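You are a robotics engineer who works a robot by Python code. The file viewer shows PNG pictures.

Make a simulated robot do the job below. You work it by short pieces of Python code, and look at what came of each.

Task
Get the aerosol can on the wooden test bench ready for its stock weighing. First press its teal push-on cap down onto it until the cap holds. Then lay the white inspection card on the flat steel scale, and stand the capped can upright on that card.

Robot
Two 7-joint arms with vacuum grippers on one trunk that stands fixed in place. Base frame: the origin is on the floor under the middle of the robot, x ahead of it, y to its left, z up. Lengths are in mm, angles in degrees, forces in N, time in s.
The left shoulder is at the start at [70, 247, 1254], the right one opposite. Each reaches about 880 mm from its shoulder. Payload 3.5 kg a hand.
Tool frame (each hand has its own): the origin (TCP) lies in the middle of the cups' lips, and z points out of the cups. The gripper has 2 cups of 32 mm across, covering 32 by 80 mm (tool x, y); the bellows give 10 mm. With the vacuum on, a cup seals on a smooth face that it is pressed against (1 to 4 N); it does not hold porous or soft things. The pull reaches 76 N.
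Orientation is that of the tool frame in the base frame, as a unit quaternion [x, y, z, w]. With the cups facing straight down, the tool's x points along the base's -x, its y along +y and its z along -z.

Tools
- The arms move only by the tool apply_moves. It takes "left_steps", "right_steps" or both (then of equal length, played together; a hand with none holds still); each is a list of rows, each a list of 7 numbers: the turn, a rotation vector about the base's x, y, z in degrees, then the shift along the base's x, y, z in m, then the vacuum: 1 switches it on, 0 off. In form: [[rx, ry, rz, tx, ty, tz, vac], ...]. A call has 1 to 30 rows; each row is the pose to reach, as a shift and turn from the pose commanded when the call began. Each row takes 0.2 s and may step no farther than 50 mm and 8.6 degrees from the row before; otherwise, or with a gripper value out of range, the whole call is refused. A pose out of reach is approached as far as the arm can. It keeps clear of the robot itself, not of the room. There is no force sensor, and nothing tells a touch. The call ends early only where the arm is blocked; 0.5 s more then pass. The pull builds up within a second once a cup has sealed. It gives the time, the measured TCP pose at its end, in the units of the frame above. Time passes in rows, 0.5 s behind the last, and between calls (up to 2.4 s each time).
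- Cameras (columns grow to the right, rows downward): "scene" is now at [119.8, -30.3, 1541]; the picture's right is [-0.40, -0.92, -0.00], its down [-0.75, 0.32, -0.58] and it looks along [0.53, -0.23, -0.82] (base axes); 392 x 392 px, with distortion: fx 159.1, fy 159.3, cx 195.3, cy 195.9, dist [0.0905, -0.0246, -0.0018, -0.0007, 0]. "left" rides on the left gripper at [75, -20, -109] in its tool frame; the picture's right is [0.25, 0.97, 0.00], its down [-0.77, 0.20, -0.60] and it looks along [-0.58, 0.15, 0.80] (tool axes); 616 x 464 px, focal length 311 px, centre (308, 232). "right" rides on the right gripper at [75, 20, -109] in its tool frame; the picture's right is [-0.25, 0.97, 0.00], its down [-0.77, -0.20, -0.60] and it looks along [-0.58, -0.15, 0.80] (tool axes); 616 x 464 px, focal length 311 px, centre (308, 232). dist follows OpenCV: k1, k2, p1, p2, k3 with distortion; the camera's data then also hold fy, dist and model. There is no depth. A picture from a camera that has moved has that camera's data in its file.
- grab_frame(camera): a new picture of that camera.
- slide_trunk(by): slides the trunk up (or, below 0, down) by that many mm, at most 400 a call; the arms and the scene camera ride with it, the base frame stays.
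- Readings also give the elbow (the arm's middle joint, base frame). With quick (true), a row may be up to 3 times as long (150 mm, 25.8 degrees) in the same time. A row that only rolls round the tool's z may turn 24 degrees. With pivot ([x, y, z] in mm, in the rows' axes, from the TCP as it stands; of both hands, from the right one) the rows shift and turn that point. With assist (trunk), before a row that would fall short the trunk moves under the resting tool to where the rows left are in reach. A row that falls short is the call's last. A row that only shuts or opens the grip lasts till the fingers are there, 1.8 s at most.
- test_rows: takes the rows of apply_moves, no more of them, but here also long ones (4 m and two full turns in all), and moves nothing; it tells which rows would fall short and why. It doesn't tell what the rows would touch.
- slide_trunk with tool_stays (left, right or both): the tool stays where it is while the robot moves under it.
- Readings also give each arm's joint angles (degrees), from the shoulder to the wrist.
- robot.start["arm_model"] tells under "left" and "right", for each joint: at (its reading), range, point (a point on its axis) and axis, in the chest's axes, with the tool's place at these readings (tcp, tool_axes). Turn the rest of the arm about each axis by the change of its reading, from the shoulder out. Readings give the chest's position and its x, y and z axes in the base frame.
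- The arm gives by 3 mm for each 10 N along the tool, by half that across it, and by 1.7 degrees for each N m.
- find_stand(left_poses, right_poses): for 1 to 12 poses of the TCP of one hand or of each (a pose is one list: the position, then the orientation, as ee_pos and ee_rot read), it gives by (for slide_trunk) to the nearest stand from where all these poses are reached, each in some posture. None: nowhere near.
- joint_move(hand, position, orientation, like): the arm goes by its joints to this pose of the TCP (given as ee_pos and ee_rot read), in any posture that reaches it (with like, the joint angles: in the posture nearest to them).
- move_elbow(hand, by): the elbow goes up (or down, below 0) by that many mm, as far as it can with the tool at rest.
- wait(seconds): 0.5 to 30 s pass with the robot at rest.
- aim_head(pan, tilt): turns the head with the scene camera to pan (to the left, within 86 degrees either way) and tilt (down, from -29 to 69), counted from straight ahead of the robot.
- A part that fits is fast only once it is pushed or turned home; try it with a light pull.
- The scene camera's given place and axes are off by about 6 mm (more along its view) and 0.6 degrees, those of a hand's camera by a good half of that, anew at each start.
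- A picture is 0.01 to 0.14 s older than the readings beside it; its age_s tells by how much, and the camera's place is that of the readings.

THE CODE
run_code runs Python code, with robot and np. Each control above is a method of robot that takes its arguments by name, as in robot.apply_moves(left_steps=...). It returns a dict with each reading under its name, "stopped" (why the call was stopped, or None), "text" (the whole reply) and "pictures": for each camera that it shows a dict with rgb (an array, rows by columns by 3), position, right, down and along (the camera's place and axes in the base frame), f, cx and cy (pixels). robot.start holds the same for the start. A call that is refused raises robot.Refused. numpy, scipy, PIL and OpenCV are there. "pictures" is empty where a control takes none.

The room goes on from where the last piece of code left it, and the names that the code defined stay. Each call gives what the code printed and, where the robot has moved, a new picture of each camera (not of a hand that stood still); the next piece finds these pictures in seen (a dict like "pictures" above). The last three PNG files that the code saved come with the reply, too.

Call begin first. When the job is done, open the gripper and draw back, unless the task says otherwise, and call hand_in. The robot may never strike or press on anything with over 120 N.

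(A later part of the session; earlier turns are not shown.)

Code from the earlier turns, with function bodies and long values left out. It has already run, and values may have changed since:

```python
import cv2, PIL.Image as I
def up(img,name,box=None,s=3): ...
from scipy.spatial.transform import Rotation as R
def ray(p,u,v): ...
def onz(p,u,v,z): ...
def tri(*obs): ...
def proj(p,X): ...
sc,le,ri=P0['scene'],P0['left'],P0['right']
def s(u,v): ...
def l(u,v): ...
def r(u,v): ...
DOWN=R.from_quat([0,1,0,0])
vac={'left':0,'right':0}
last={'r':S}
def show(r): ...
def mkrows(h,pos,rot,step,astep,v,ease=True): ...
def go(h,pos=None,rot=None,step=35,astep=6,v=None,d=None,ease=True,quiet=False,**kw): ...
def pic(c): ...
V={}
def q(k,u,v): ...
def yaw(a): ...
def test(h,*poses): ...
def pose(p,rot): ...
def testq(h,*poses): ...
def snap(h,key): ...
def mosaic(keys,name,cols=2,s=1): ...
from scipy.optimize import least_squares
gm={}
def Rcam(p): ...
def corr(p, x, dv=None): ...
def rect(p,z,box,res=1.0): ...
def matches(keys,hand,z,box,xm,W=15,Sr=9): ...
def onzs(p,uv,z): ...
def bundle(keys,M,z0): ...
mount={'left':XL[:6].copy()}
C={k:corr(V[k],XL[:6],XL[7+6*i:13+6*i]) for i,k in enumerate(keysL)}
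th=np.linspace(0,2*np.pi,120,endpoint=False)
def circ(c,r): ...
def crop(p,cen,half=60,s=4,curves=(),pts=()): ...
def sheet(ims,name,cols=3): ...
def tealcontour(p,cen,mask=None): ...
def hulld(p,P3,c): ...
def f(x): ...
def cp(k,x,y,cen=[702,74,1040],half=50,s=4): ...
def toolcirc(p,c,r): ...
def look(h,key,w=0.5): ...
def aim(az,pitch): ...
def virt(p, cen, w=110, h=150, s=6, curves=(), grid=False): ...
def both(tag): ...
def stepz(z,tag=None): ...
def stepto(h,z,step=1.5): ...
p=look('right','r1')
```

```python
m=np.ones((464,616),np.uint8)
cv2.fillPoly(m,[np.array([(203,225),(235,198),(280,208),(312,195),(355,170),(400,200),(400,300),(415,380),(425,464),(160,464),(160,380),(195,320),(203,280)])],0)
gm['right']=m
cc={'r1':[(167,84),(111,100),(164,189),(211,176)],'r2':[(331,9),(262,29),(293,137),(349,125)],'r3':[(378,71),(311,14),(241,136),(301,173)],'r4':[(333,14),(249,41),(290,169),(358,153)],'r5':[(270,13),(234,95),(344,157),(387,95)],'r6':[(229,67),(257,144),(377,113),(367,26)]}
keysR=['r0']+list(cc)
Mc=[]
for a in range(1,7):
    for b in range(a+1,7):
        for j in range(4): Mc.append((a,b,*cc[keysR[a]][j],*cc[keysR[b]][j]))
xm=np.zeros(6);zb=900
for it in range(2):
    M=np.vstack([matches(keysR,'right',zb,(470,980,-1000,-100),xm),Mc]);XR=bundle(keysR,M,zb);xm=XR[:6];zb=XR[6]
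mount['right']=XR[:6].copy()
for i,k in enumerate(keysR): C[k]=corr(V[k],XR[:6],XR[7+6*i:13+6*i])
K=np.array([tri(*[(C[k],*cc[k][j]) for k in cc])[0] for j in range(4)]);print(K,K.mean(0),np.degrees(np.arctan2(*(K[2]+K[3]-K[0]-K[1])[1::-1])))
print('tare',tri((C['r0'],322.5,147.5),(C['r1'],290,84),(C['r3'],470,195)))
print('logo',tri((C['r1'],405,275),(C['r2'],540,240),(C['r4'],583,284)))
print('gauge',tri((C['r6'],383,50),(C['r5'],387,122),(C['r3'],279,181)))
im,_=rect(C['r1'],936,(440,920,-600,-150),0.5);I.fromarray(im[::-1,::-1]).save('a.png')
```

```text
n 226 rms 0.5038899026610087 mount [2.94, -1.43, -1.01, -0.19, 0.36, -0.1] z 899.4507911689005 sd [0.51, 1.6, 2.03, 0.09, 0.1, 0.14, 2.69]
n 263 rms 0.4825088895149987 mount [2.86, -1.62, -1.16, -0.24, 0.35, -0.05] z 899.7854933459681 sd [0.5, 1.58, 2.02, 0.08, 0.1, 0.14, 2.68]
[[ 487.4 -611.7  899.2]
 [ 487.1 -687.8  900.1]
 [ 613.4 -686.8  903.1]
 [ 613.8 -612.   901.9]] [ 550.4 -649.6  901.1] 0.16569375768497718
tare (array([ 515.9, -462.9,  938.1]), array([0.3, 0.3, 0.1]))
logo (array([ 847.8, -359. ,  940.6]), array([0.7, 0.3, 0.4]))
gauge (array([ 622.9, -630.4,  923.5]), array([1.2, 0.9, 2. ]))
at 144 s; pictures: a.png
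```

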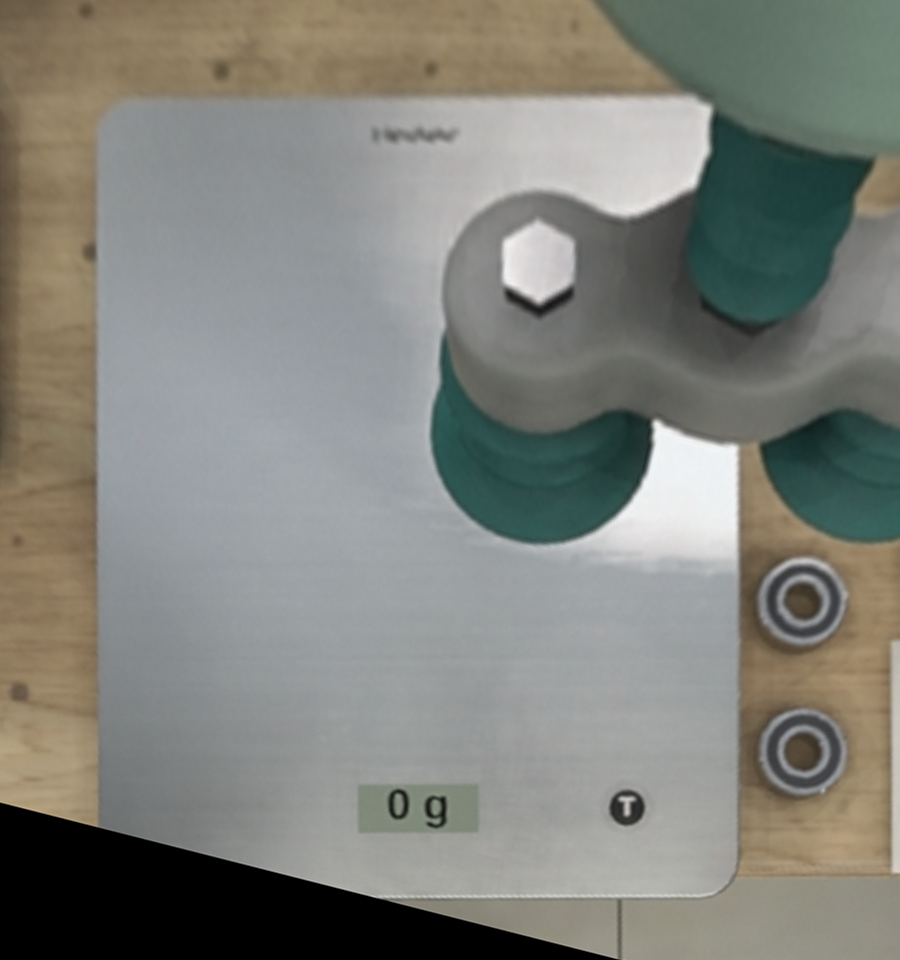

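```python
go('right',[550.4,-649.6,990],yaw(-90),step=25)
go('right',[550.4,-649.6,915],step=12)
p=look('right','r7')
print([onz(p,*a,901) for a in proj(p,K)])
I.fromarray(crop(p,[550,-650,905],200,2,[K[[0,0,1,1,2,2,3,3]]])).save('a.png')
```

```text
t 145.7 stopped None | left [500.3, 270.2, 1282.1] rv [0.0, -0.11, 0.0] | right [550.5, -650.6, 988.3] rv [0.13, 0.0, -90.0]
t 148.4 stopped None | left [500.2, 270.3, 1282.0] rv [0.0, -0.11, 0.0] | right [551.0, -649.4, 916.3] rv [0.25, 0.0, -90.0]
[array([ 488.7, -611.2,  901. ]), array([ 487.8, -687. ,  901. ]), array([ 614.1, -688.7,  901. ]), array([ 614.1, -612.3,  901. ])]
at 149 s; pictures: scene, right, a.png
```

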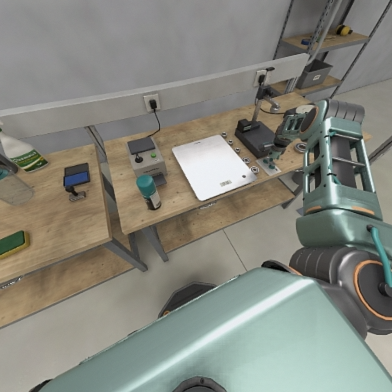

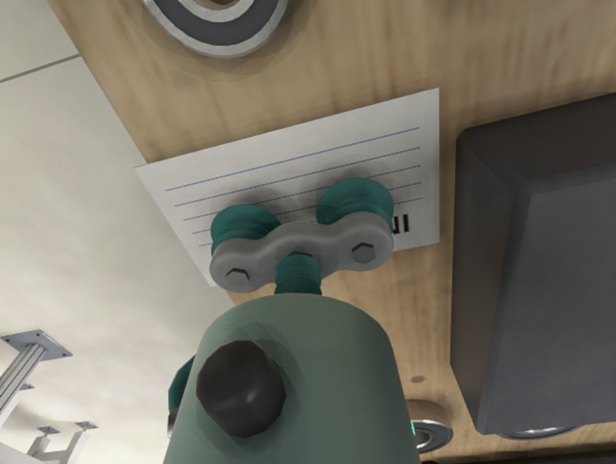

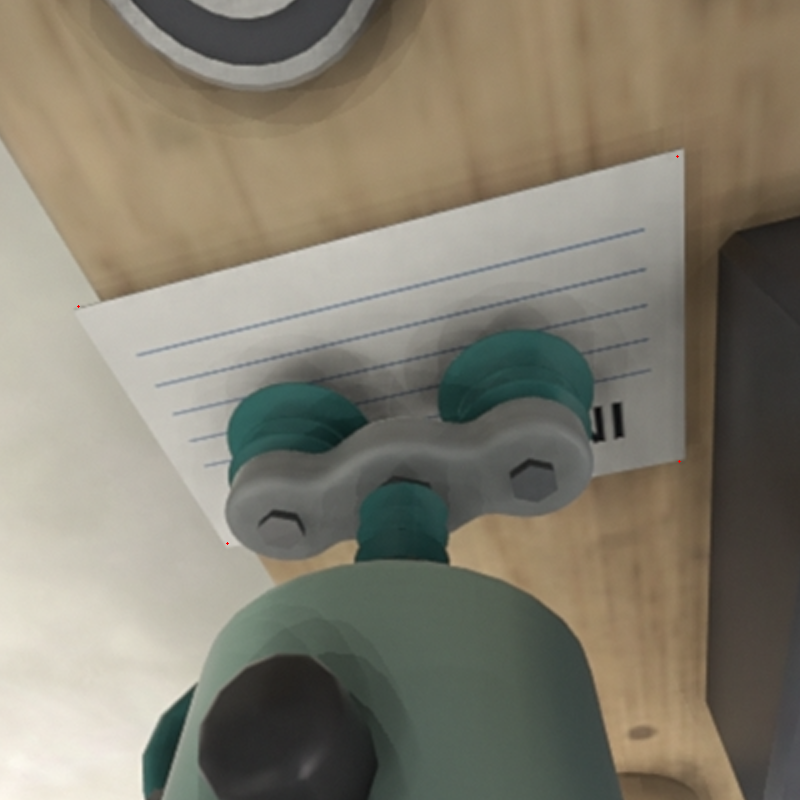

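```python
stepto('right',906,3);stepto('right',903)
vac['right']=1
stepto('right',900);stepto('right',898.5)
robot.wait(seconds=1)
a=look('right','r8')
go('right',d=[0,0,25],step=5)
b=look('right','r9')
mosaic(['r8','r9'],'a.png')
```

```text
906 [552.1, -650.0, 906.8] give 0.8 [0.08, -0.08, -0.0]
903 [550.6, -649.4, 904.3] give 1.3 [0.08, -0.08, -0.0]
900 [550.3, -649.9, 902.3] give 2.3 [0.08, -0.08, -0.0]
898.5 [551.0, -650.0, 900.7] give 2.2 [0.08, -0.08, -0.0]
t 157.2 stopped None | left [501.0, 272.1, 1282.1] rv [0.0, -0.11, 0.0] | right [551.1, -649.4, 924.2] rv [0.13, 0.0, -90.0]
at 158 s; pictures: scene, right, a.png
```

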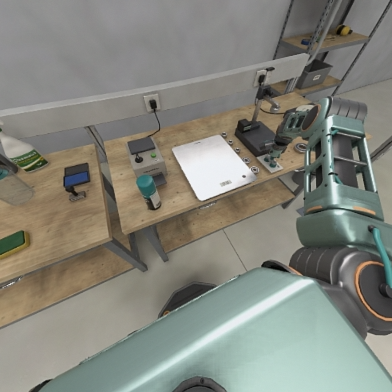

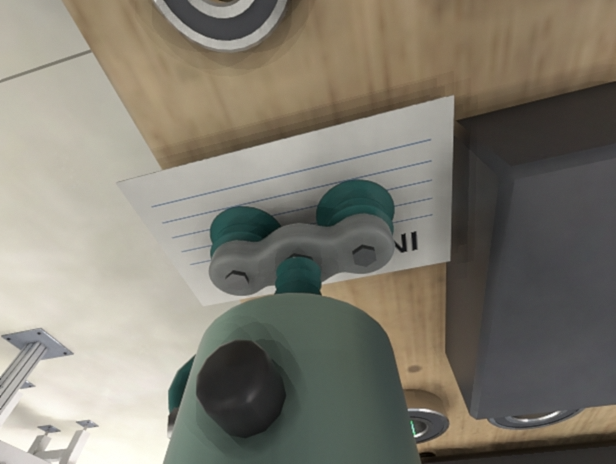

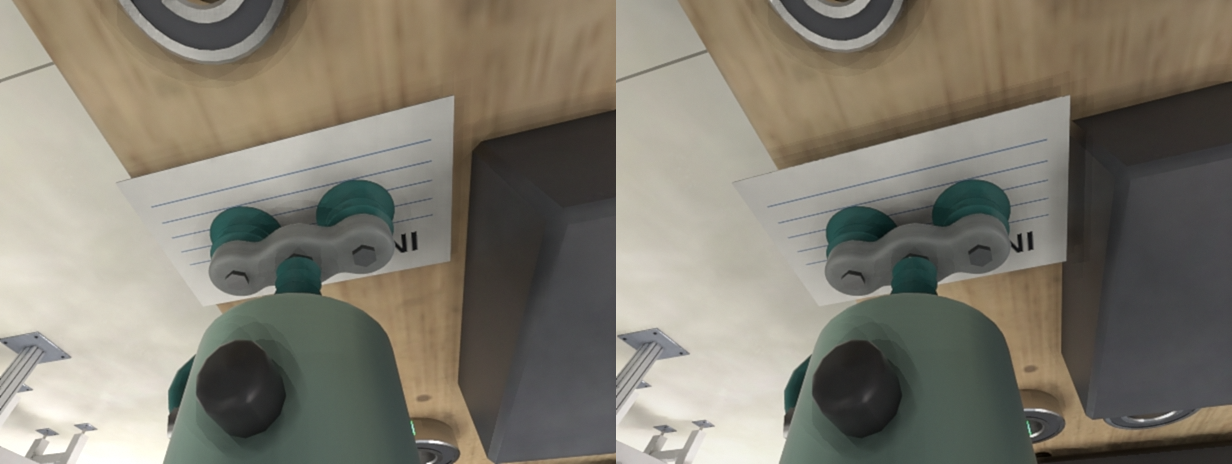

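```python
go('right',[548,-645,1010],step=15)
go('right',[668,-359,1010],step=25)
go('right',[668,-359,950],step=10)
look('right','r10')
for z in (944,941,938): stepto('right',z)
```

```text
t 159.8 stopped None | left [500.9, 272.0, 1282.1] rv [0.0, -0.11, 0.0] | right [548.1, -645.3, 1010.9] rv [0.13, 0.0, -90.0]
t 163.8 stopped None | left [501.2, 272.3, 1281.9] rv [0.0, -0.11, 0.0] | right [668.4, -358.4, 1011.0] rv [0.13, 0.0, -90.0]
t 166.0 stopped None | left [501.3, 271.9, 1282.0] rv [0.0, -0.11, 0.0] | right [669.3, -360.2, 951.0] rv [0.25, 0.0, -90.0]
944 [666.9, -358.4, 943.8] give -0.2 [0.08, -0.08, -0.0]
941 [668.2, -358.0, 940.3] give -0.7 [0.08, -0.08, -0.0]
938 [669.5, -358.9, 941.8] give 3.8 [0.08, -0.24, -0.0]
at 171 s; pictures: scene, right
```

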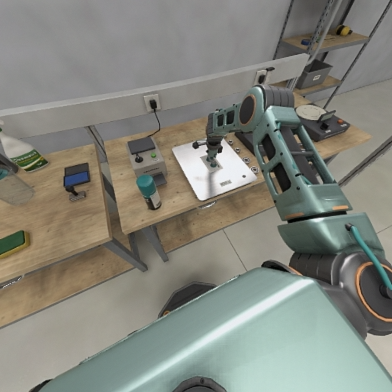

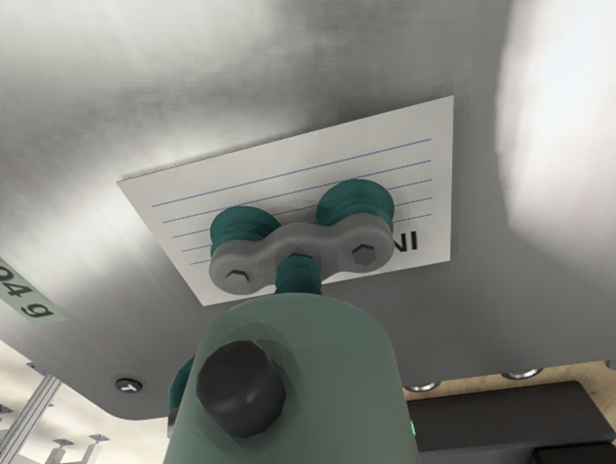

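```python
stepto('right',940)
go('right',d=[0,0,0],v=0); robot.wait(seconds=1.5)
go('right',d=[0,0,12],step=2)
look('right','r11')
go('right',[668,-359,1120],step=25)
look('right','r12')
go('right',[620,-359,1160],yaw(0),astep=7)
look('right','r13')
mosaic(['r11','r12','r13'],'a.png')
```

```text
940 [667.1, -358.2, 940.0] give 0.0 [0.08, -0.08, -0.0]
t 172.2 stopped None | left [501.3, 272.0, 1281.7] rv [0.0, -0.11, 0.0] | right [667.3, -358.3, 940.1] rv [0.13, 0.0, -90.0]
t 175.7 stopped None | left [501.5, 271.9, 1281.6] rv [0.0, -0.11, 0.0] | right [668.6, -359.0, 953.7] rv [0.13, 0.0, -90.0]
t 178.8 stopped None | left [501.2, 272.0, 1281.6] rv [0.0, -0.11, 0.0] | right [669.9, -360.8, 1120.0] rv [0.13, 0.0, -90.0]
t 183.3 stopped None | left [501.4, 272.1, 1281.5] rv [0.0, -0.11, 0.0] | right [619.8, -360.1, 1160.4] rv [0.0, -0.23, -0.23]
at 184 s; pictures: scene, right, a.png
```

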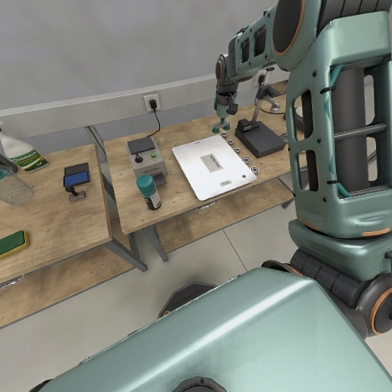

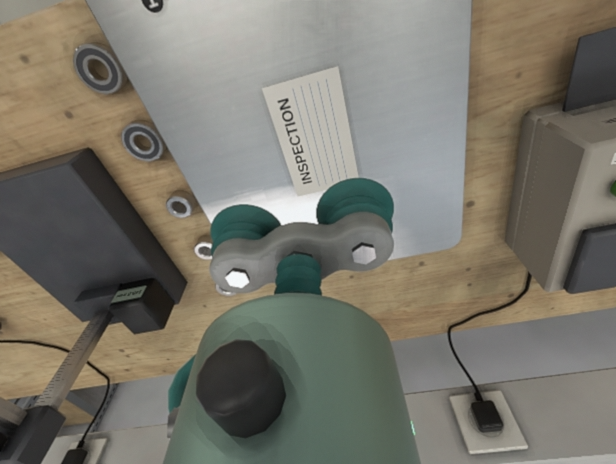

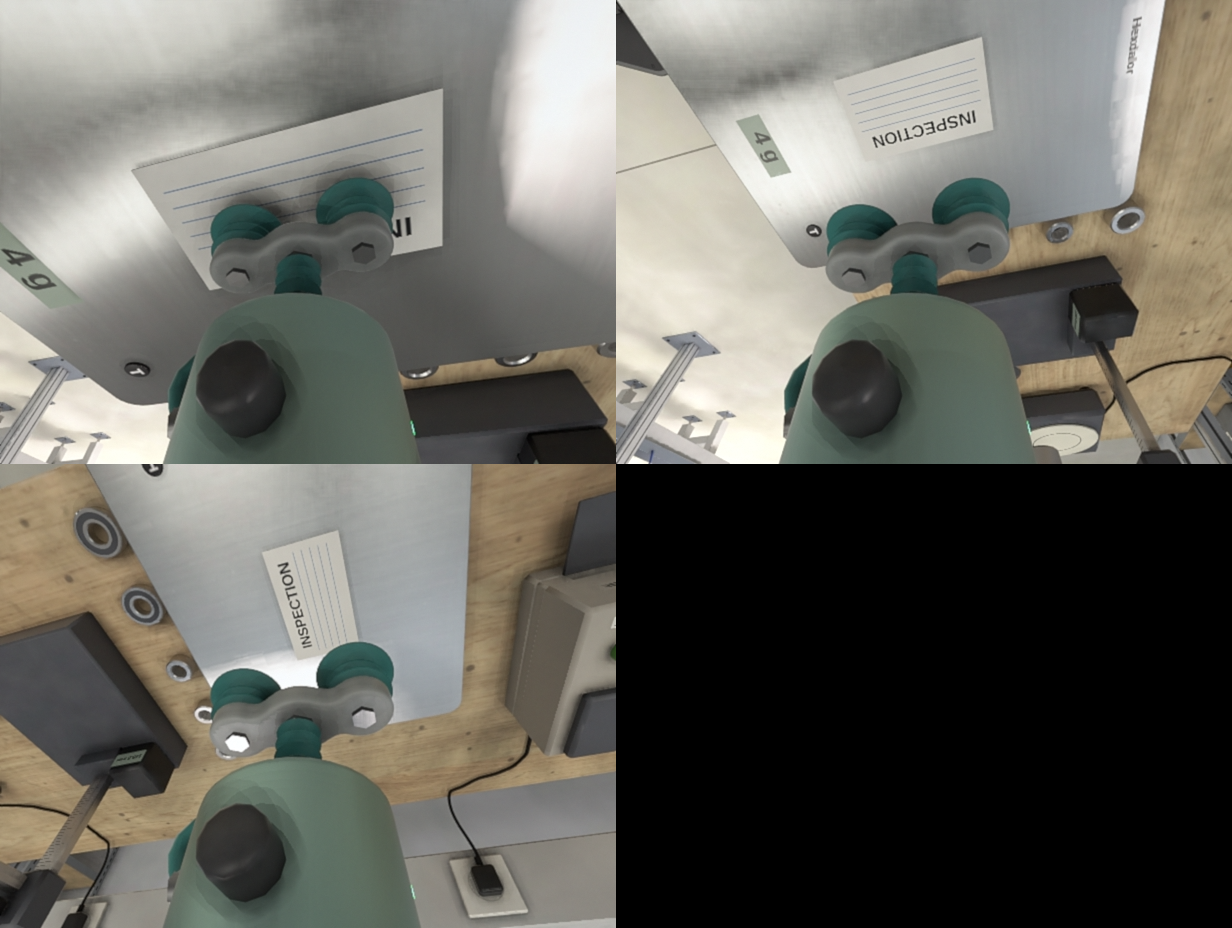

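```python
k4=np.array([tri((C['r12'],219,81),(C['r13'],338,67))[0],tri((C['r12'],377,130),(C['r13'],298,195))[0],onz(C['r12'],366,37,939.5),onz(C['r13'],262,88,939.5)]);print(k4,k4.mean(0))
CARD=k4.mean(0)[:2]
print(testq('right',([564,-34,1180],yaw(0)),([564,-34,1070],yaw(0)),([564,-34,1150],yaw(0)),([CARD[0],CARD[1]-24,1150],yaw(0)),([CARD[0],CARD[1]-24,1105],yaw(0))))
go('right',[564,-34,1180],yaw(0),step=30)
look('right','r14')
go('right',[564,-34,1150],step=15)
look('right','r15')
ks=['p9','r14','r15']
def fitcap(ks,x0,zfix=None):
    cs={}
    for k in ks:
        c=tealcontour(C[k],x0[:3]); ref=proj(C[k],circ(x0[:3],31)); 
        d=np.linalg.norm(c[:,None]-ref[None],axis=2); 
        far=(circ(x0[:3],31)[:,:2]-x0[:2])@((x0[:2]-C[k]['position'][:2])/np.linalg.norm(x0[:2]-C[k]['position'][:2]))>-8
        cs[k]=c[(d.min(1)<8)&far[d.argmin(1)]]
    def f(x): return np.r_[np.concatenate([hulld(C[k],np.vstack([circ(x[:3],x[3]),circ([x[0],x[1],x[2]-20],x[3])]),cs[k]) for k in ks]),(x[2]-x0[2])/1.]
    o=least_squares(f,x0,loss='soft_l1',jac=lambda x:np.stack([(f(x+e*.1)-f(x-e*.1))/.2 for e in np.eye(4)],1))
    print(ks,o.x.round(1),np.std(o.fun).round(2)); return o.x
cx_=fitcap(ks,np.array([564,-10,1072.,31.2]))
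for k in ks: fitcap([k],np.array([564,-10,1072.,31.2]))
sheet([crop(C[k],cx_[:3],80,3,[circ(cx_[:3],cx_[3])]) for k in ks],'a.png')
```

```text
[[ 605.8 -321.3  942.6]
 [ 730.3 -395.7  944.1]
 [ 732.2 -322.6  939.5]
 [ 605.1 -395.9  939.5]] [ 668.3 -358.9  941.4]
every row is in reach
t 187.6 stopped None | left [501.4, 272.5, 1281.4] rv [0.0, -0.11, 0.0] | right [563.4, -33.4, 1178.5] rv [-0.11, -0.23, -0.34]
t 188.9 stopped None | left [501.6, 272.0, 1281.6] rv [0.0, -0.11, 0.0] | right [565.5, -33.2, 1149.1] rv [0.0, -0.11, -0.34]
['p9', 'r14', 'r15'] [ 564.   -10.  1076.5   30.5] 1.08
['p9'] [ 563.9   -9.4 1072.    31.1] 0.27
['r14'] [ 566.5  -10.  1072.    31.3] 0.27
['r15'] [ 565.5  -10.4 1072.    31.3] 0.96
at 189 s; pictures: scene, right, a.png
```

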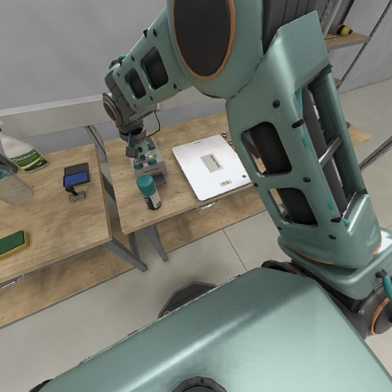

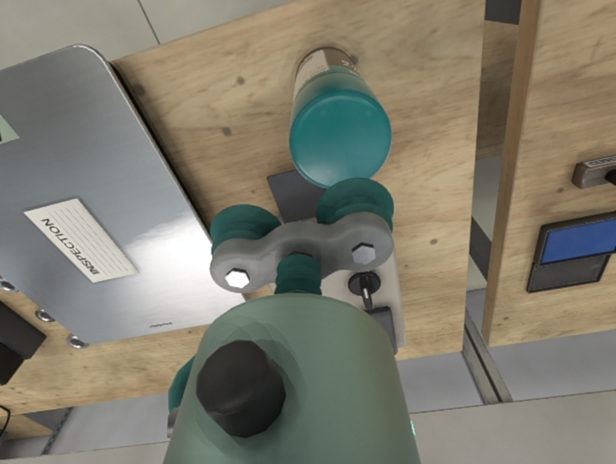

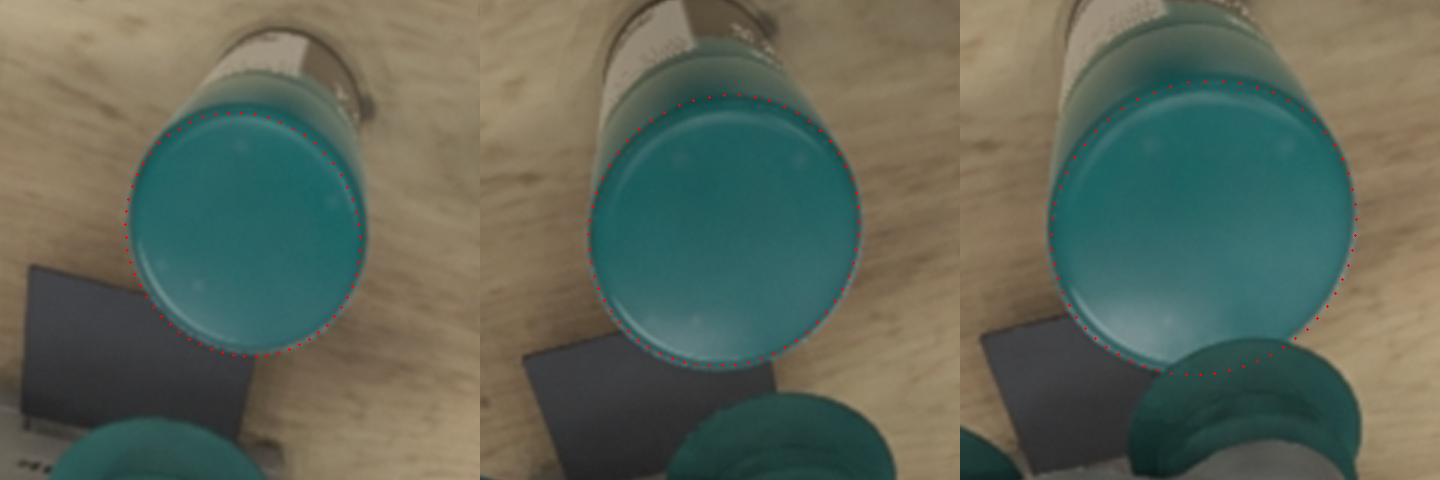

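```python
go('right',[564.6,-34.2,1086],step=12)
stepto('right',1080,2)
vac['right']=1
for z in (1076,1073): stepto('right',z)
robot.wait(seconds=1)
look('right','r16')
go('right',d=[0,0,17],step=2.5)
look('right','r17')
mosaic(['r16','r17'],'a.png')
```

```text
t 191.5 stopped None | left [501.6, 272.1, 1281.5] rv [0.0, -0.11, 0.0] | right [566.9, -34.1, 1087.3] rv [0.0, -0.23, -0.34]
1080 [566.5, -33.8, 1082.2] give 2.2 [0.0, -0.23, -0.34]
1076 [565.1, -35.4, 1076.4] give 0.4 [0.8, -0.23, -0.34]
1073 [565.3, -34.4, 1075.7] give 2.7 [1.03, -0.46, -0.34]
t 200.7 stopped None | left [501.7, 272.0, 1281.5] rv [0.0, -0.11, 0.0] | right [565.8, -35.5, 1090.1] rv [-0.11, 0.0, 0.0]
at 201 s; pictures: scene, right, a.png
```

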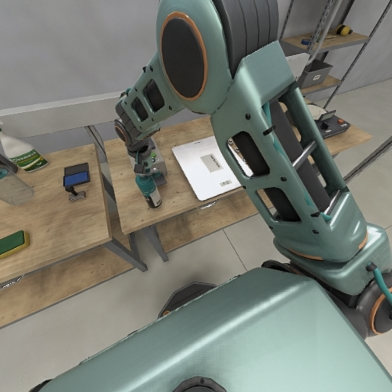

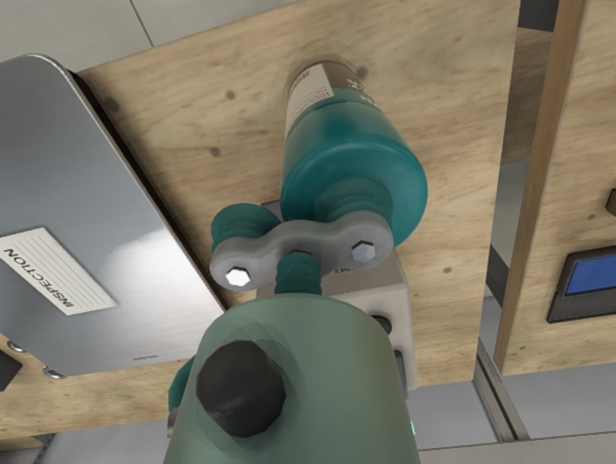

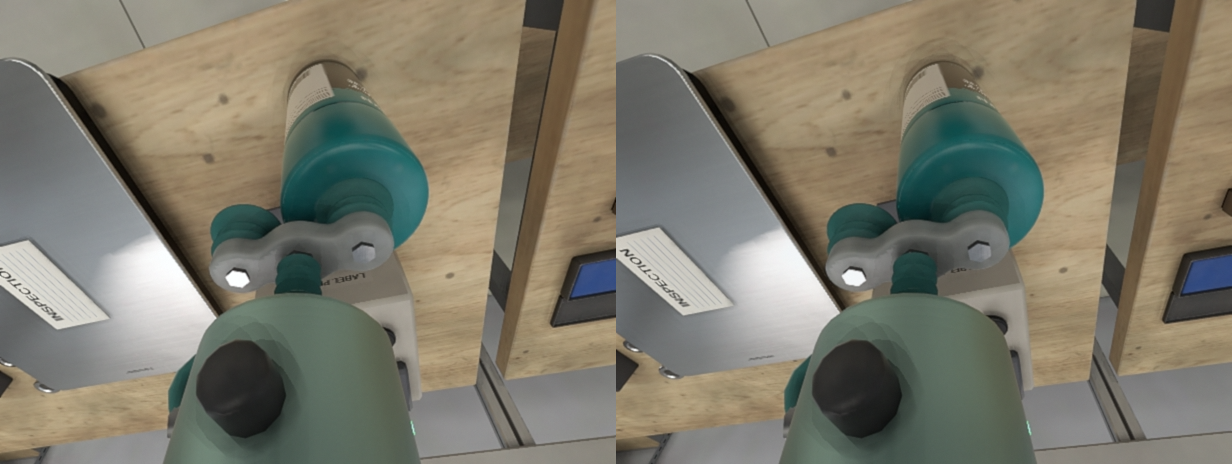

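```python
RT=R.from_rotvec([1.0,-0.35,0],degrees=True)*DOWN
go('right',[564.6,-34.2,1150],RT,step=10)
go('right',[575,-230,1150],step=14)
go('right',[CARD[0],CARD[1]-24,1150],step=14)
go('right',[CARD[0],CARD[1]-24,1126],step=6)
p=look('right','r18',1.0)
print(p['tcp'],(p['rot']*DOWN.inv()).as_rotvec(degrees=True).round(2).tolist())
I.fromarray(crop(p,[*CARD,990],110,5,[circ([*CARD,950],31.5)])).save('a.png')
```

```text
t 203.5 stopped None | left [501.6, 272.1, 1281.5] rv [0.0, -0.11, 0.0] | right [564.8, -34.5, 1150.2] rv [0.8, -0.34, 0.0]
t 208.2 stopped None | left [501.7, 271.7, 1281.5] rv [0.0, -0.11, 0.0] | right [574.4, -230.5, 1151.8] rv [1.03, -0.23, 0.0]
t 212.3 stopped None | left [499.8, 271.0, 1281.1] rv [0.0, -0.11, 0.0] | right [668.3, -383.2, 1151.5] rv [1.03, -0.11, 0.0]
t 214.0 stopped None | left [499.6, 271.3, 1281.1] rv [0.0, -0.11, 0.0] | right [668.7, -383.3, 1125.9] rv [1.03, -0.23, 0.0]
[ 668.6 -383.3 1126.1] [1.03, -0.23, 0.0]
at 215 s; pictures: scene, right, a.png
```

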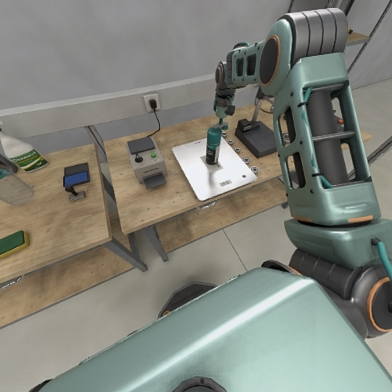

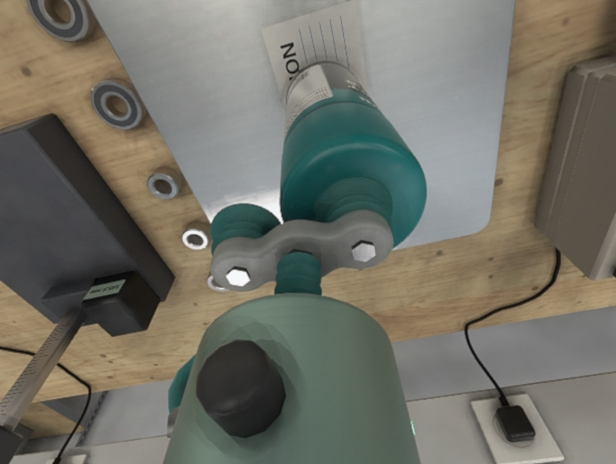

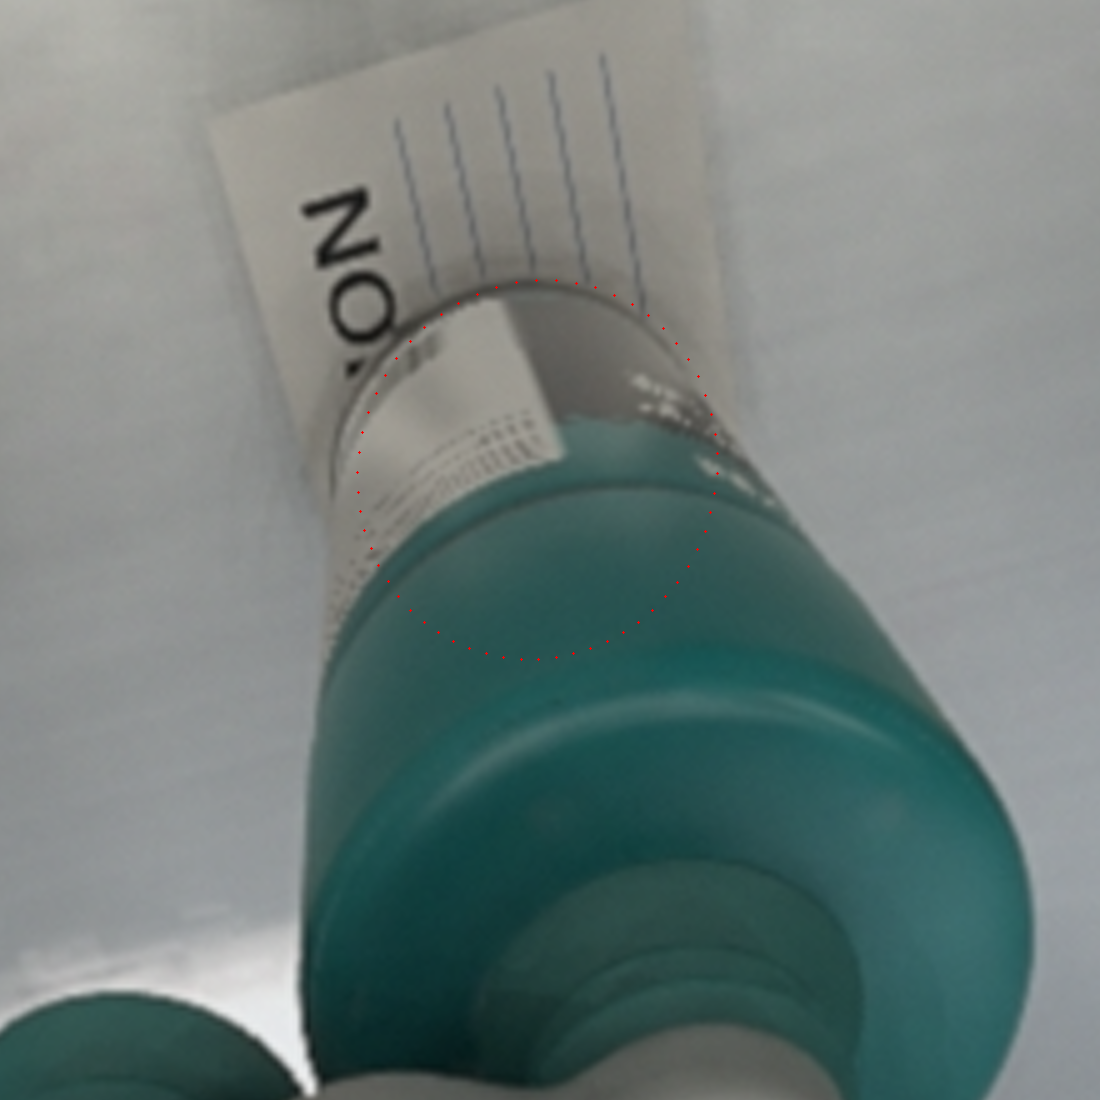

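```python
go('right',[CARD[0],CARD[1]-22,1120],step=2)
p=look('right','r19')
def top(p,z,cen,h=75,res=0.2):
    im,_=rect(p,z,(cen[0]-h,cen[0]+h,cen[1]-h,cen[1]+h),res); im=im[::-1,::-1].copy()
    im=np.clip((im.astype(float)-60)*1.9,0,255).astype(np.uint8)
    n=im.shape[0]
    for a in th: cv2.circle(im,(int(n/2+31.5/res*np.cos(a)),int(n/2+31.5/res*np.sin(a))),1,(255,0,0),-1)
    return im
I.fromarray(top(p,942,CARD)).save('a.png'); print(p['tcp'])
```

```text
t 216.8 stopped None | left [499.5, 271.3, 1281.1] rv [0.0, -0.11, 0.0] | right [668.1, -381.7, 1120.3] rv [1.03, -0.11, 0.0]
[ 668.2 -381.8 1120.1]
at 217 s; pictures: scene, right, a.png
```

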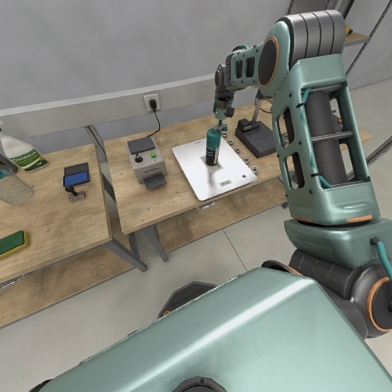

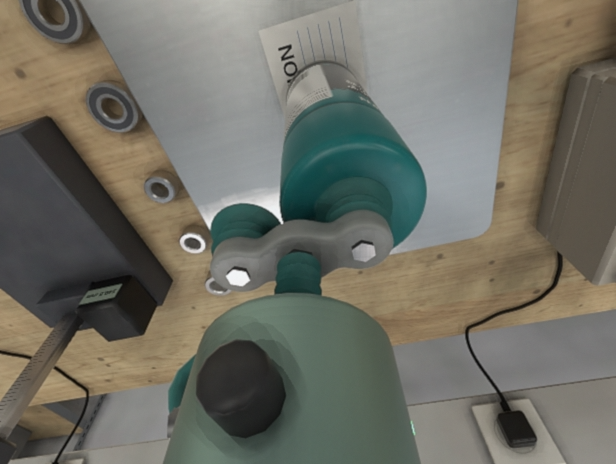

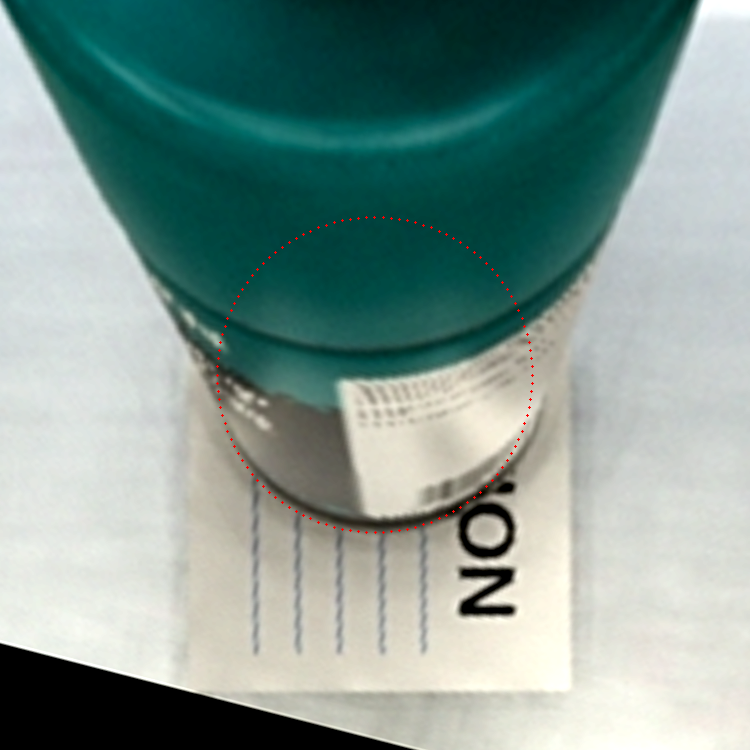

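```python
for z in (1117,1115,1113): stepto('right',z)
p=look('right','r20',0)
I.fromarray(top(p,941,CARD)).save('a.png')
sp=pic('scene');up(sp['rgb'],'b.png',(170,100,270,210),8)
```

```text
1117 [668.0, -383.0, 1118.7] give 1.7 [0.15, 0.24, 0.0]
1115 [668.0, -380.4, 1118.8] give 3.8 [0.15, 0.24, 0.0]
1113 [669.2, -381.6, 1116.9] give 3.9 [0.15, 0.12, 0.0]
at 221 s; pictures: scene, a.png, b.png
```

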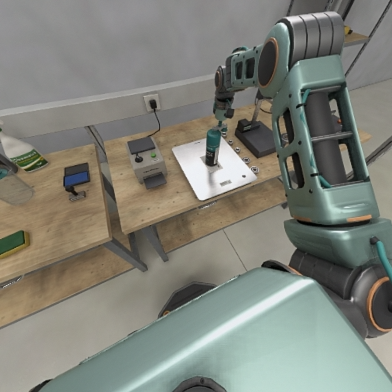

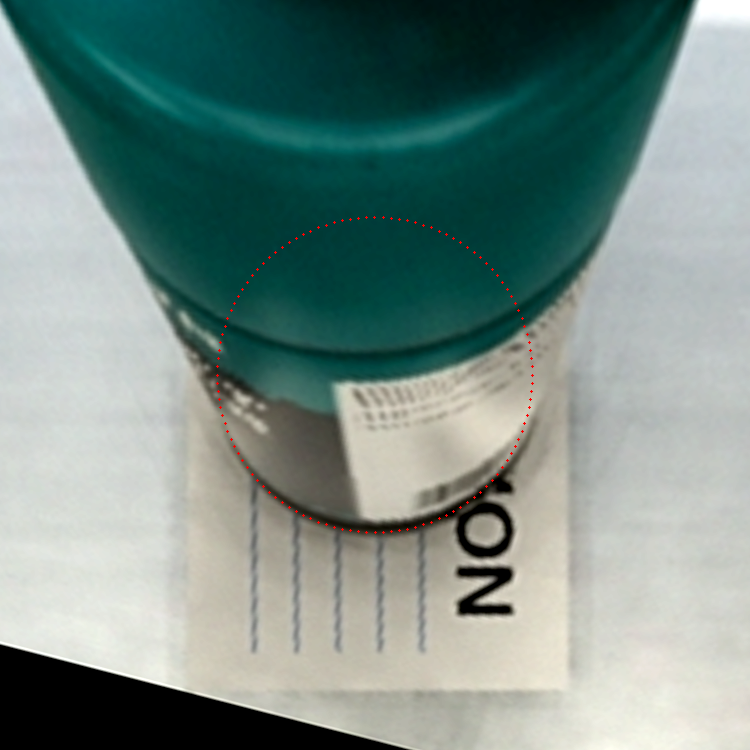

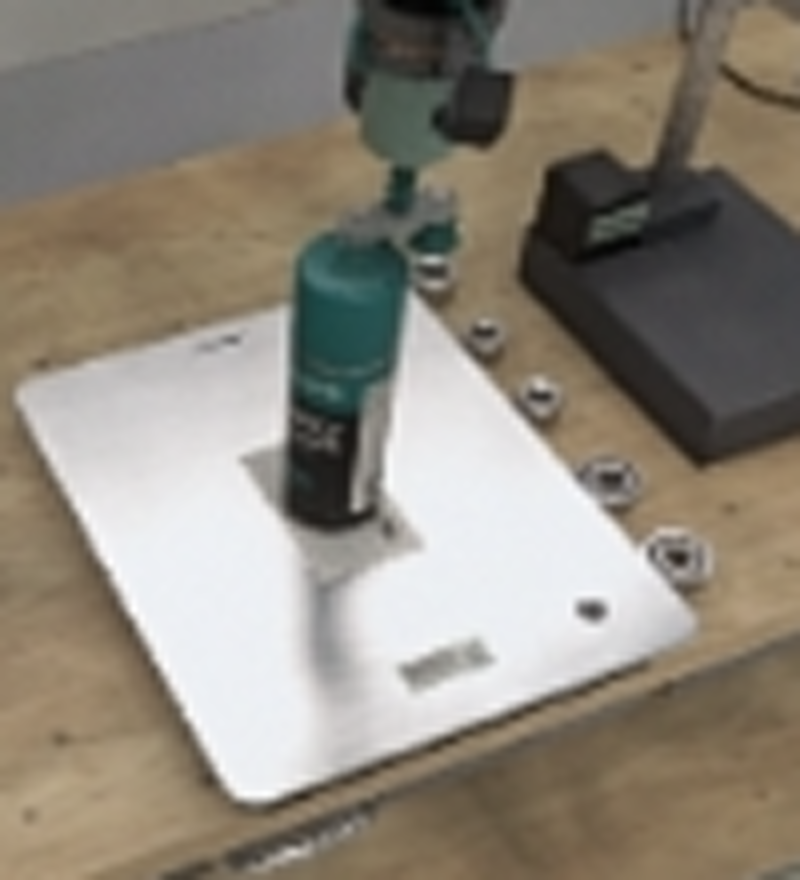

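```python
stepto('right',1116)
go('right',d=[0,0,0],v=0); robot.wait(seconds=1.5)
go('right',d=[0,0,14],step=2)
go('right',d=[0,0,80],step=15)
look('right','r21')
go('right',[470,-400,1210],yaw(0),step=25)
look('right','r22')
tp=[490,-375,1090];rot=aim(8,50)
t=testq('right',([470,-400,1180],rot),(tp,rot));print(t)
mosaic(['r21','r22'],'a.png')
```

```text
1116 [669.3, -381.1, 1116.9] give 0.9 [0.26, 0.12, 0.12]
t 223.0 stopped None | left [499.5, 271.3, 1281.5] rv [0.0, -0.11, 0.0] | right [668.9, -380.8, 1116.2] rv [1.15, -0.34, 0.11]
t 227.0 stopped None | left [499.5, 271.1, 1281.5] rv [0.0, -0.11, 0.0] | right [668.3, -381.4, 1131.4] rv [1.15, -0.34, 0.11]
t 229.1 stopped None | left [499.4, 271.2, 1281.5] rv [0.0, -0.11, 0.0] | right [667.6, -381.7, 1210.4] rv [1.15, -0.34, 0.11]
t 232.5 stopped None | left [499.7, 270.9, 1281.5] rv [0.0, -0.11, 0.0] | right [469.9, -400.8, 1209.6] rv [-0.11, 0.0, -0.11]
every row is in reach
at 233 s; pictures: scene, right, a.png
```

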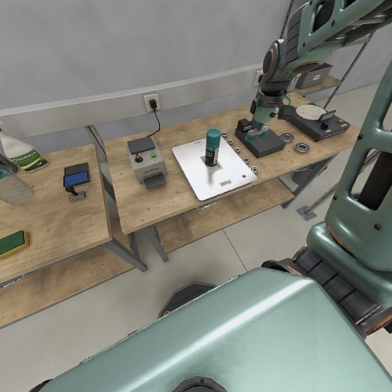

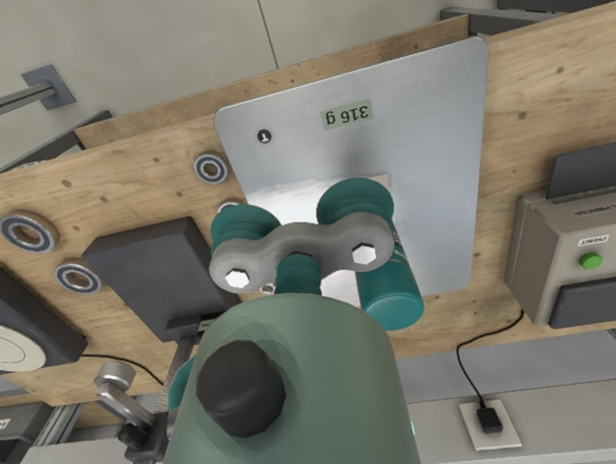

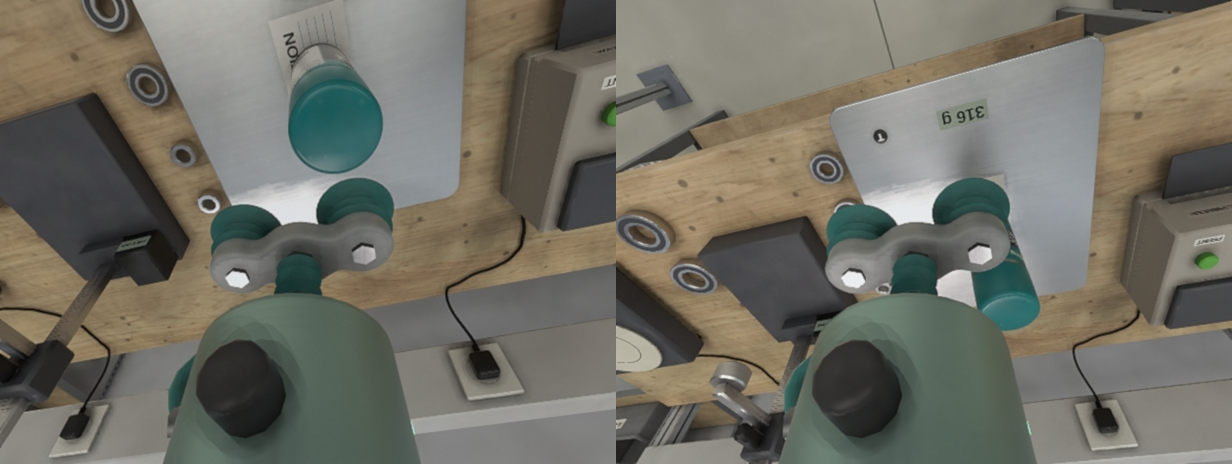

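```python
tp=[510,-380,1165];rot=aim(6,58)
t=testq('right',(tp,rot));print(t)
if 'every' in t:
    go('right',tp,rot,astep=5)
    p=look('right','r23')
    a,e=virt(p,[*CARD,1020],120,230,4);I.fromarray(a).save('a.png')
    up(np.rot90(p['rgb'],2).copy(),'b.png',None,2)
    go('right',[430,-465,1225],yaw(0),astep=5)
    robot.wait(seconds=2)
```

```text
every row is in reach
t 236.9 stopped None | left [499.4, 271.0, 1281.6] rv [0.0, -0.11, 0.0] | right [510.1, -380.0, 1167.2] rv [2.87, -57.9, 5.38]
t 241.2 stopped None | left [499.5, 270.8, 1281.6] rv [0.0, -0.11, 0.0] | right [429.9, -465.2, 1225.2] rv [-0.11, -0.34, -0.23]
at 243 s; pictures: scene, right, a.png, b.png
```

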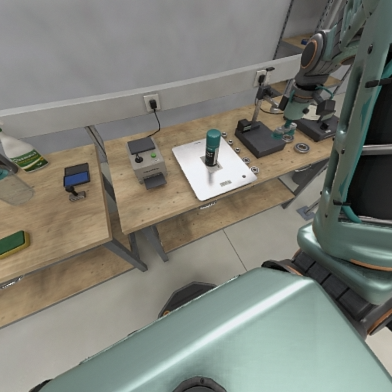

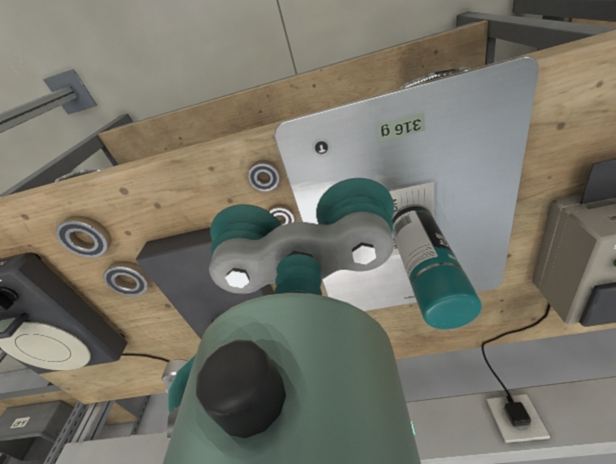

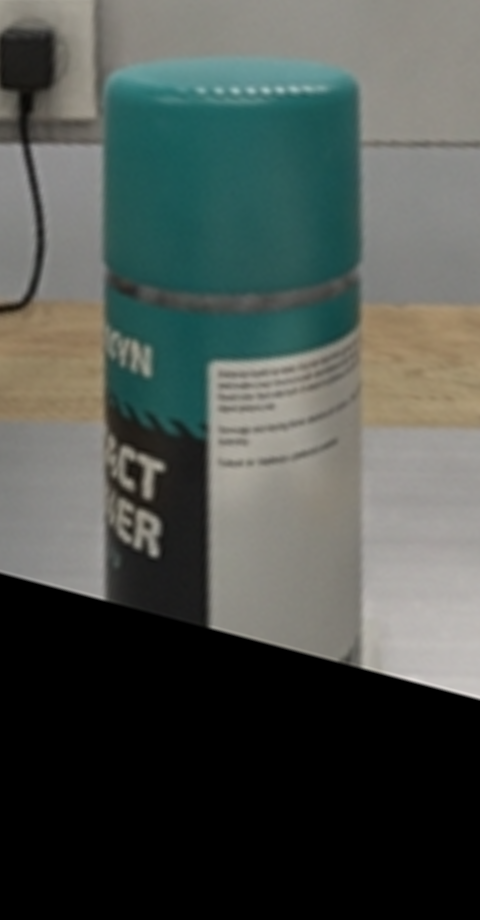

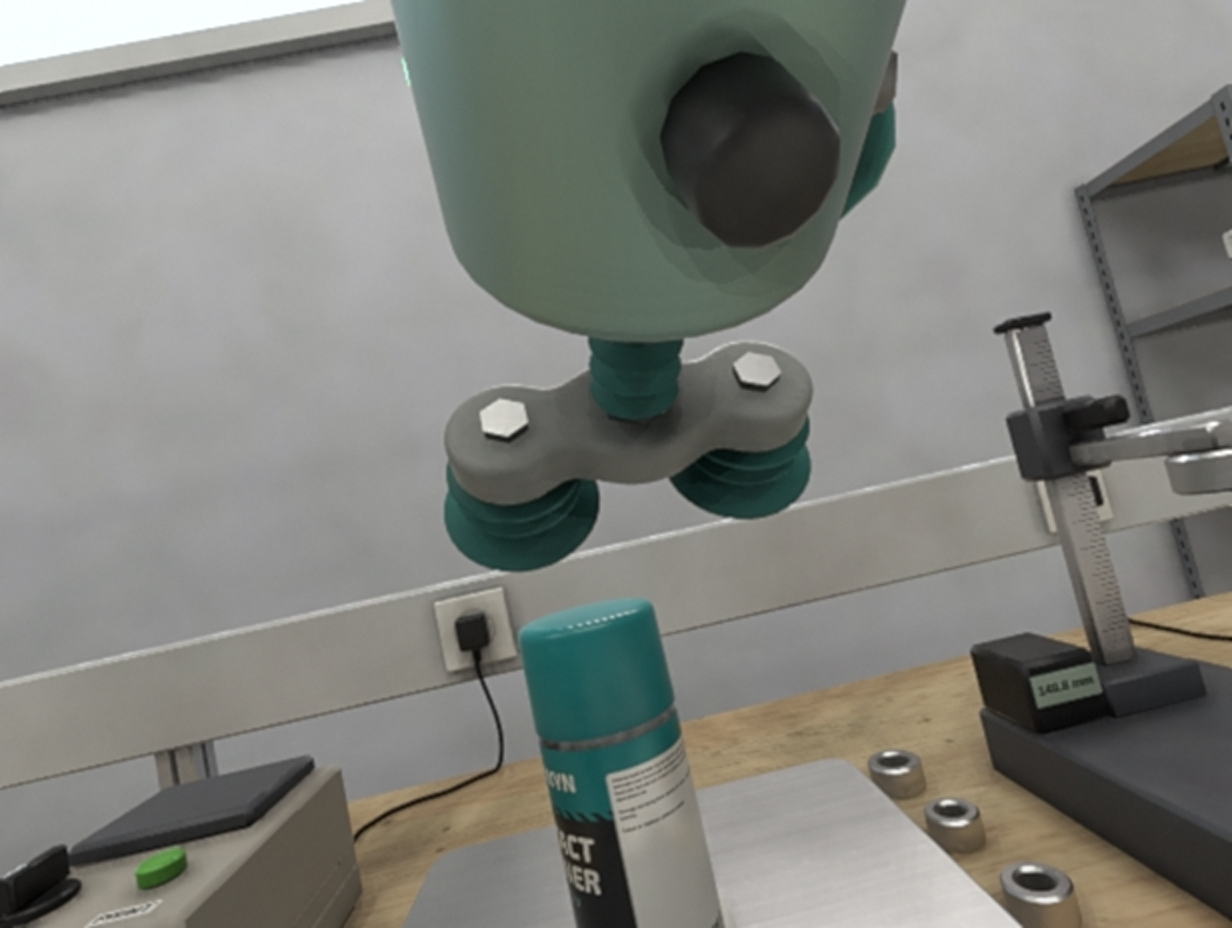

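Request:
hand_in()

```text
Handed in.
```

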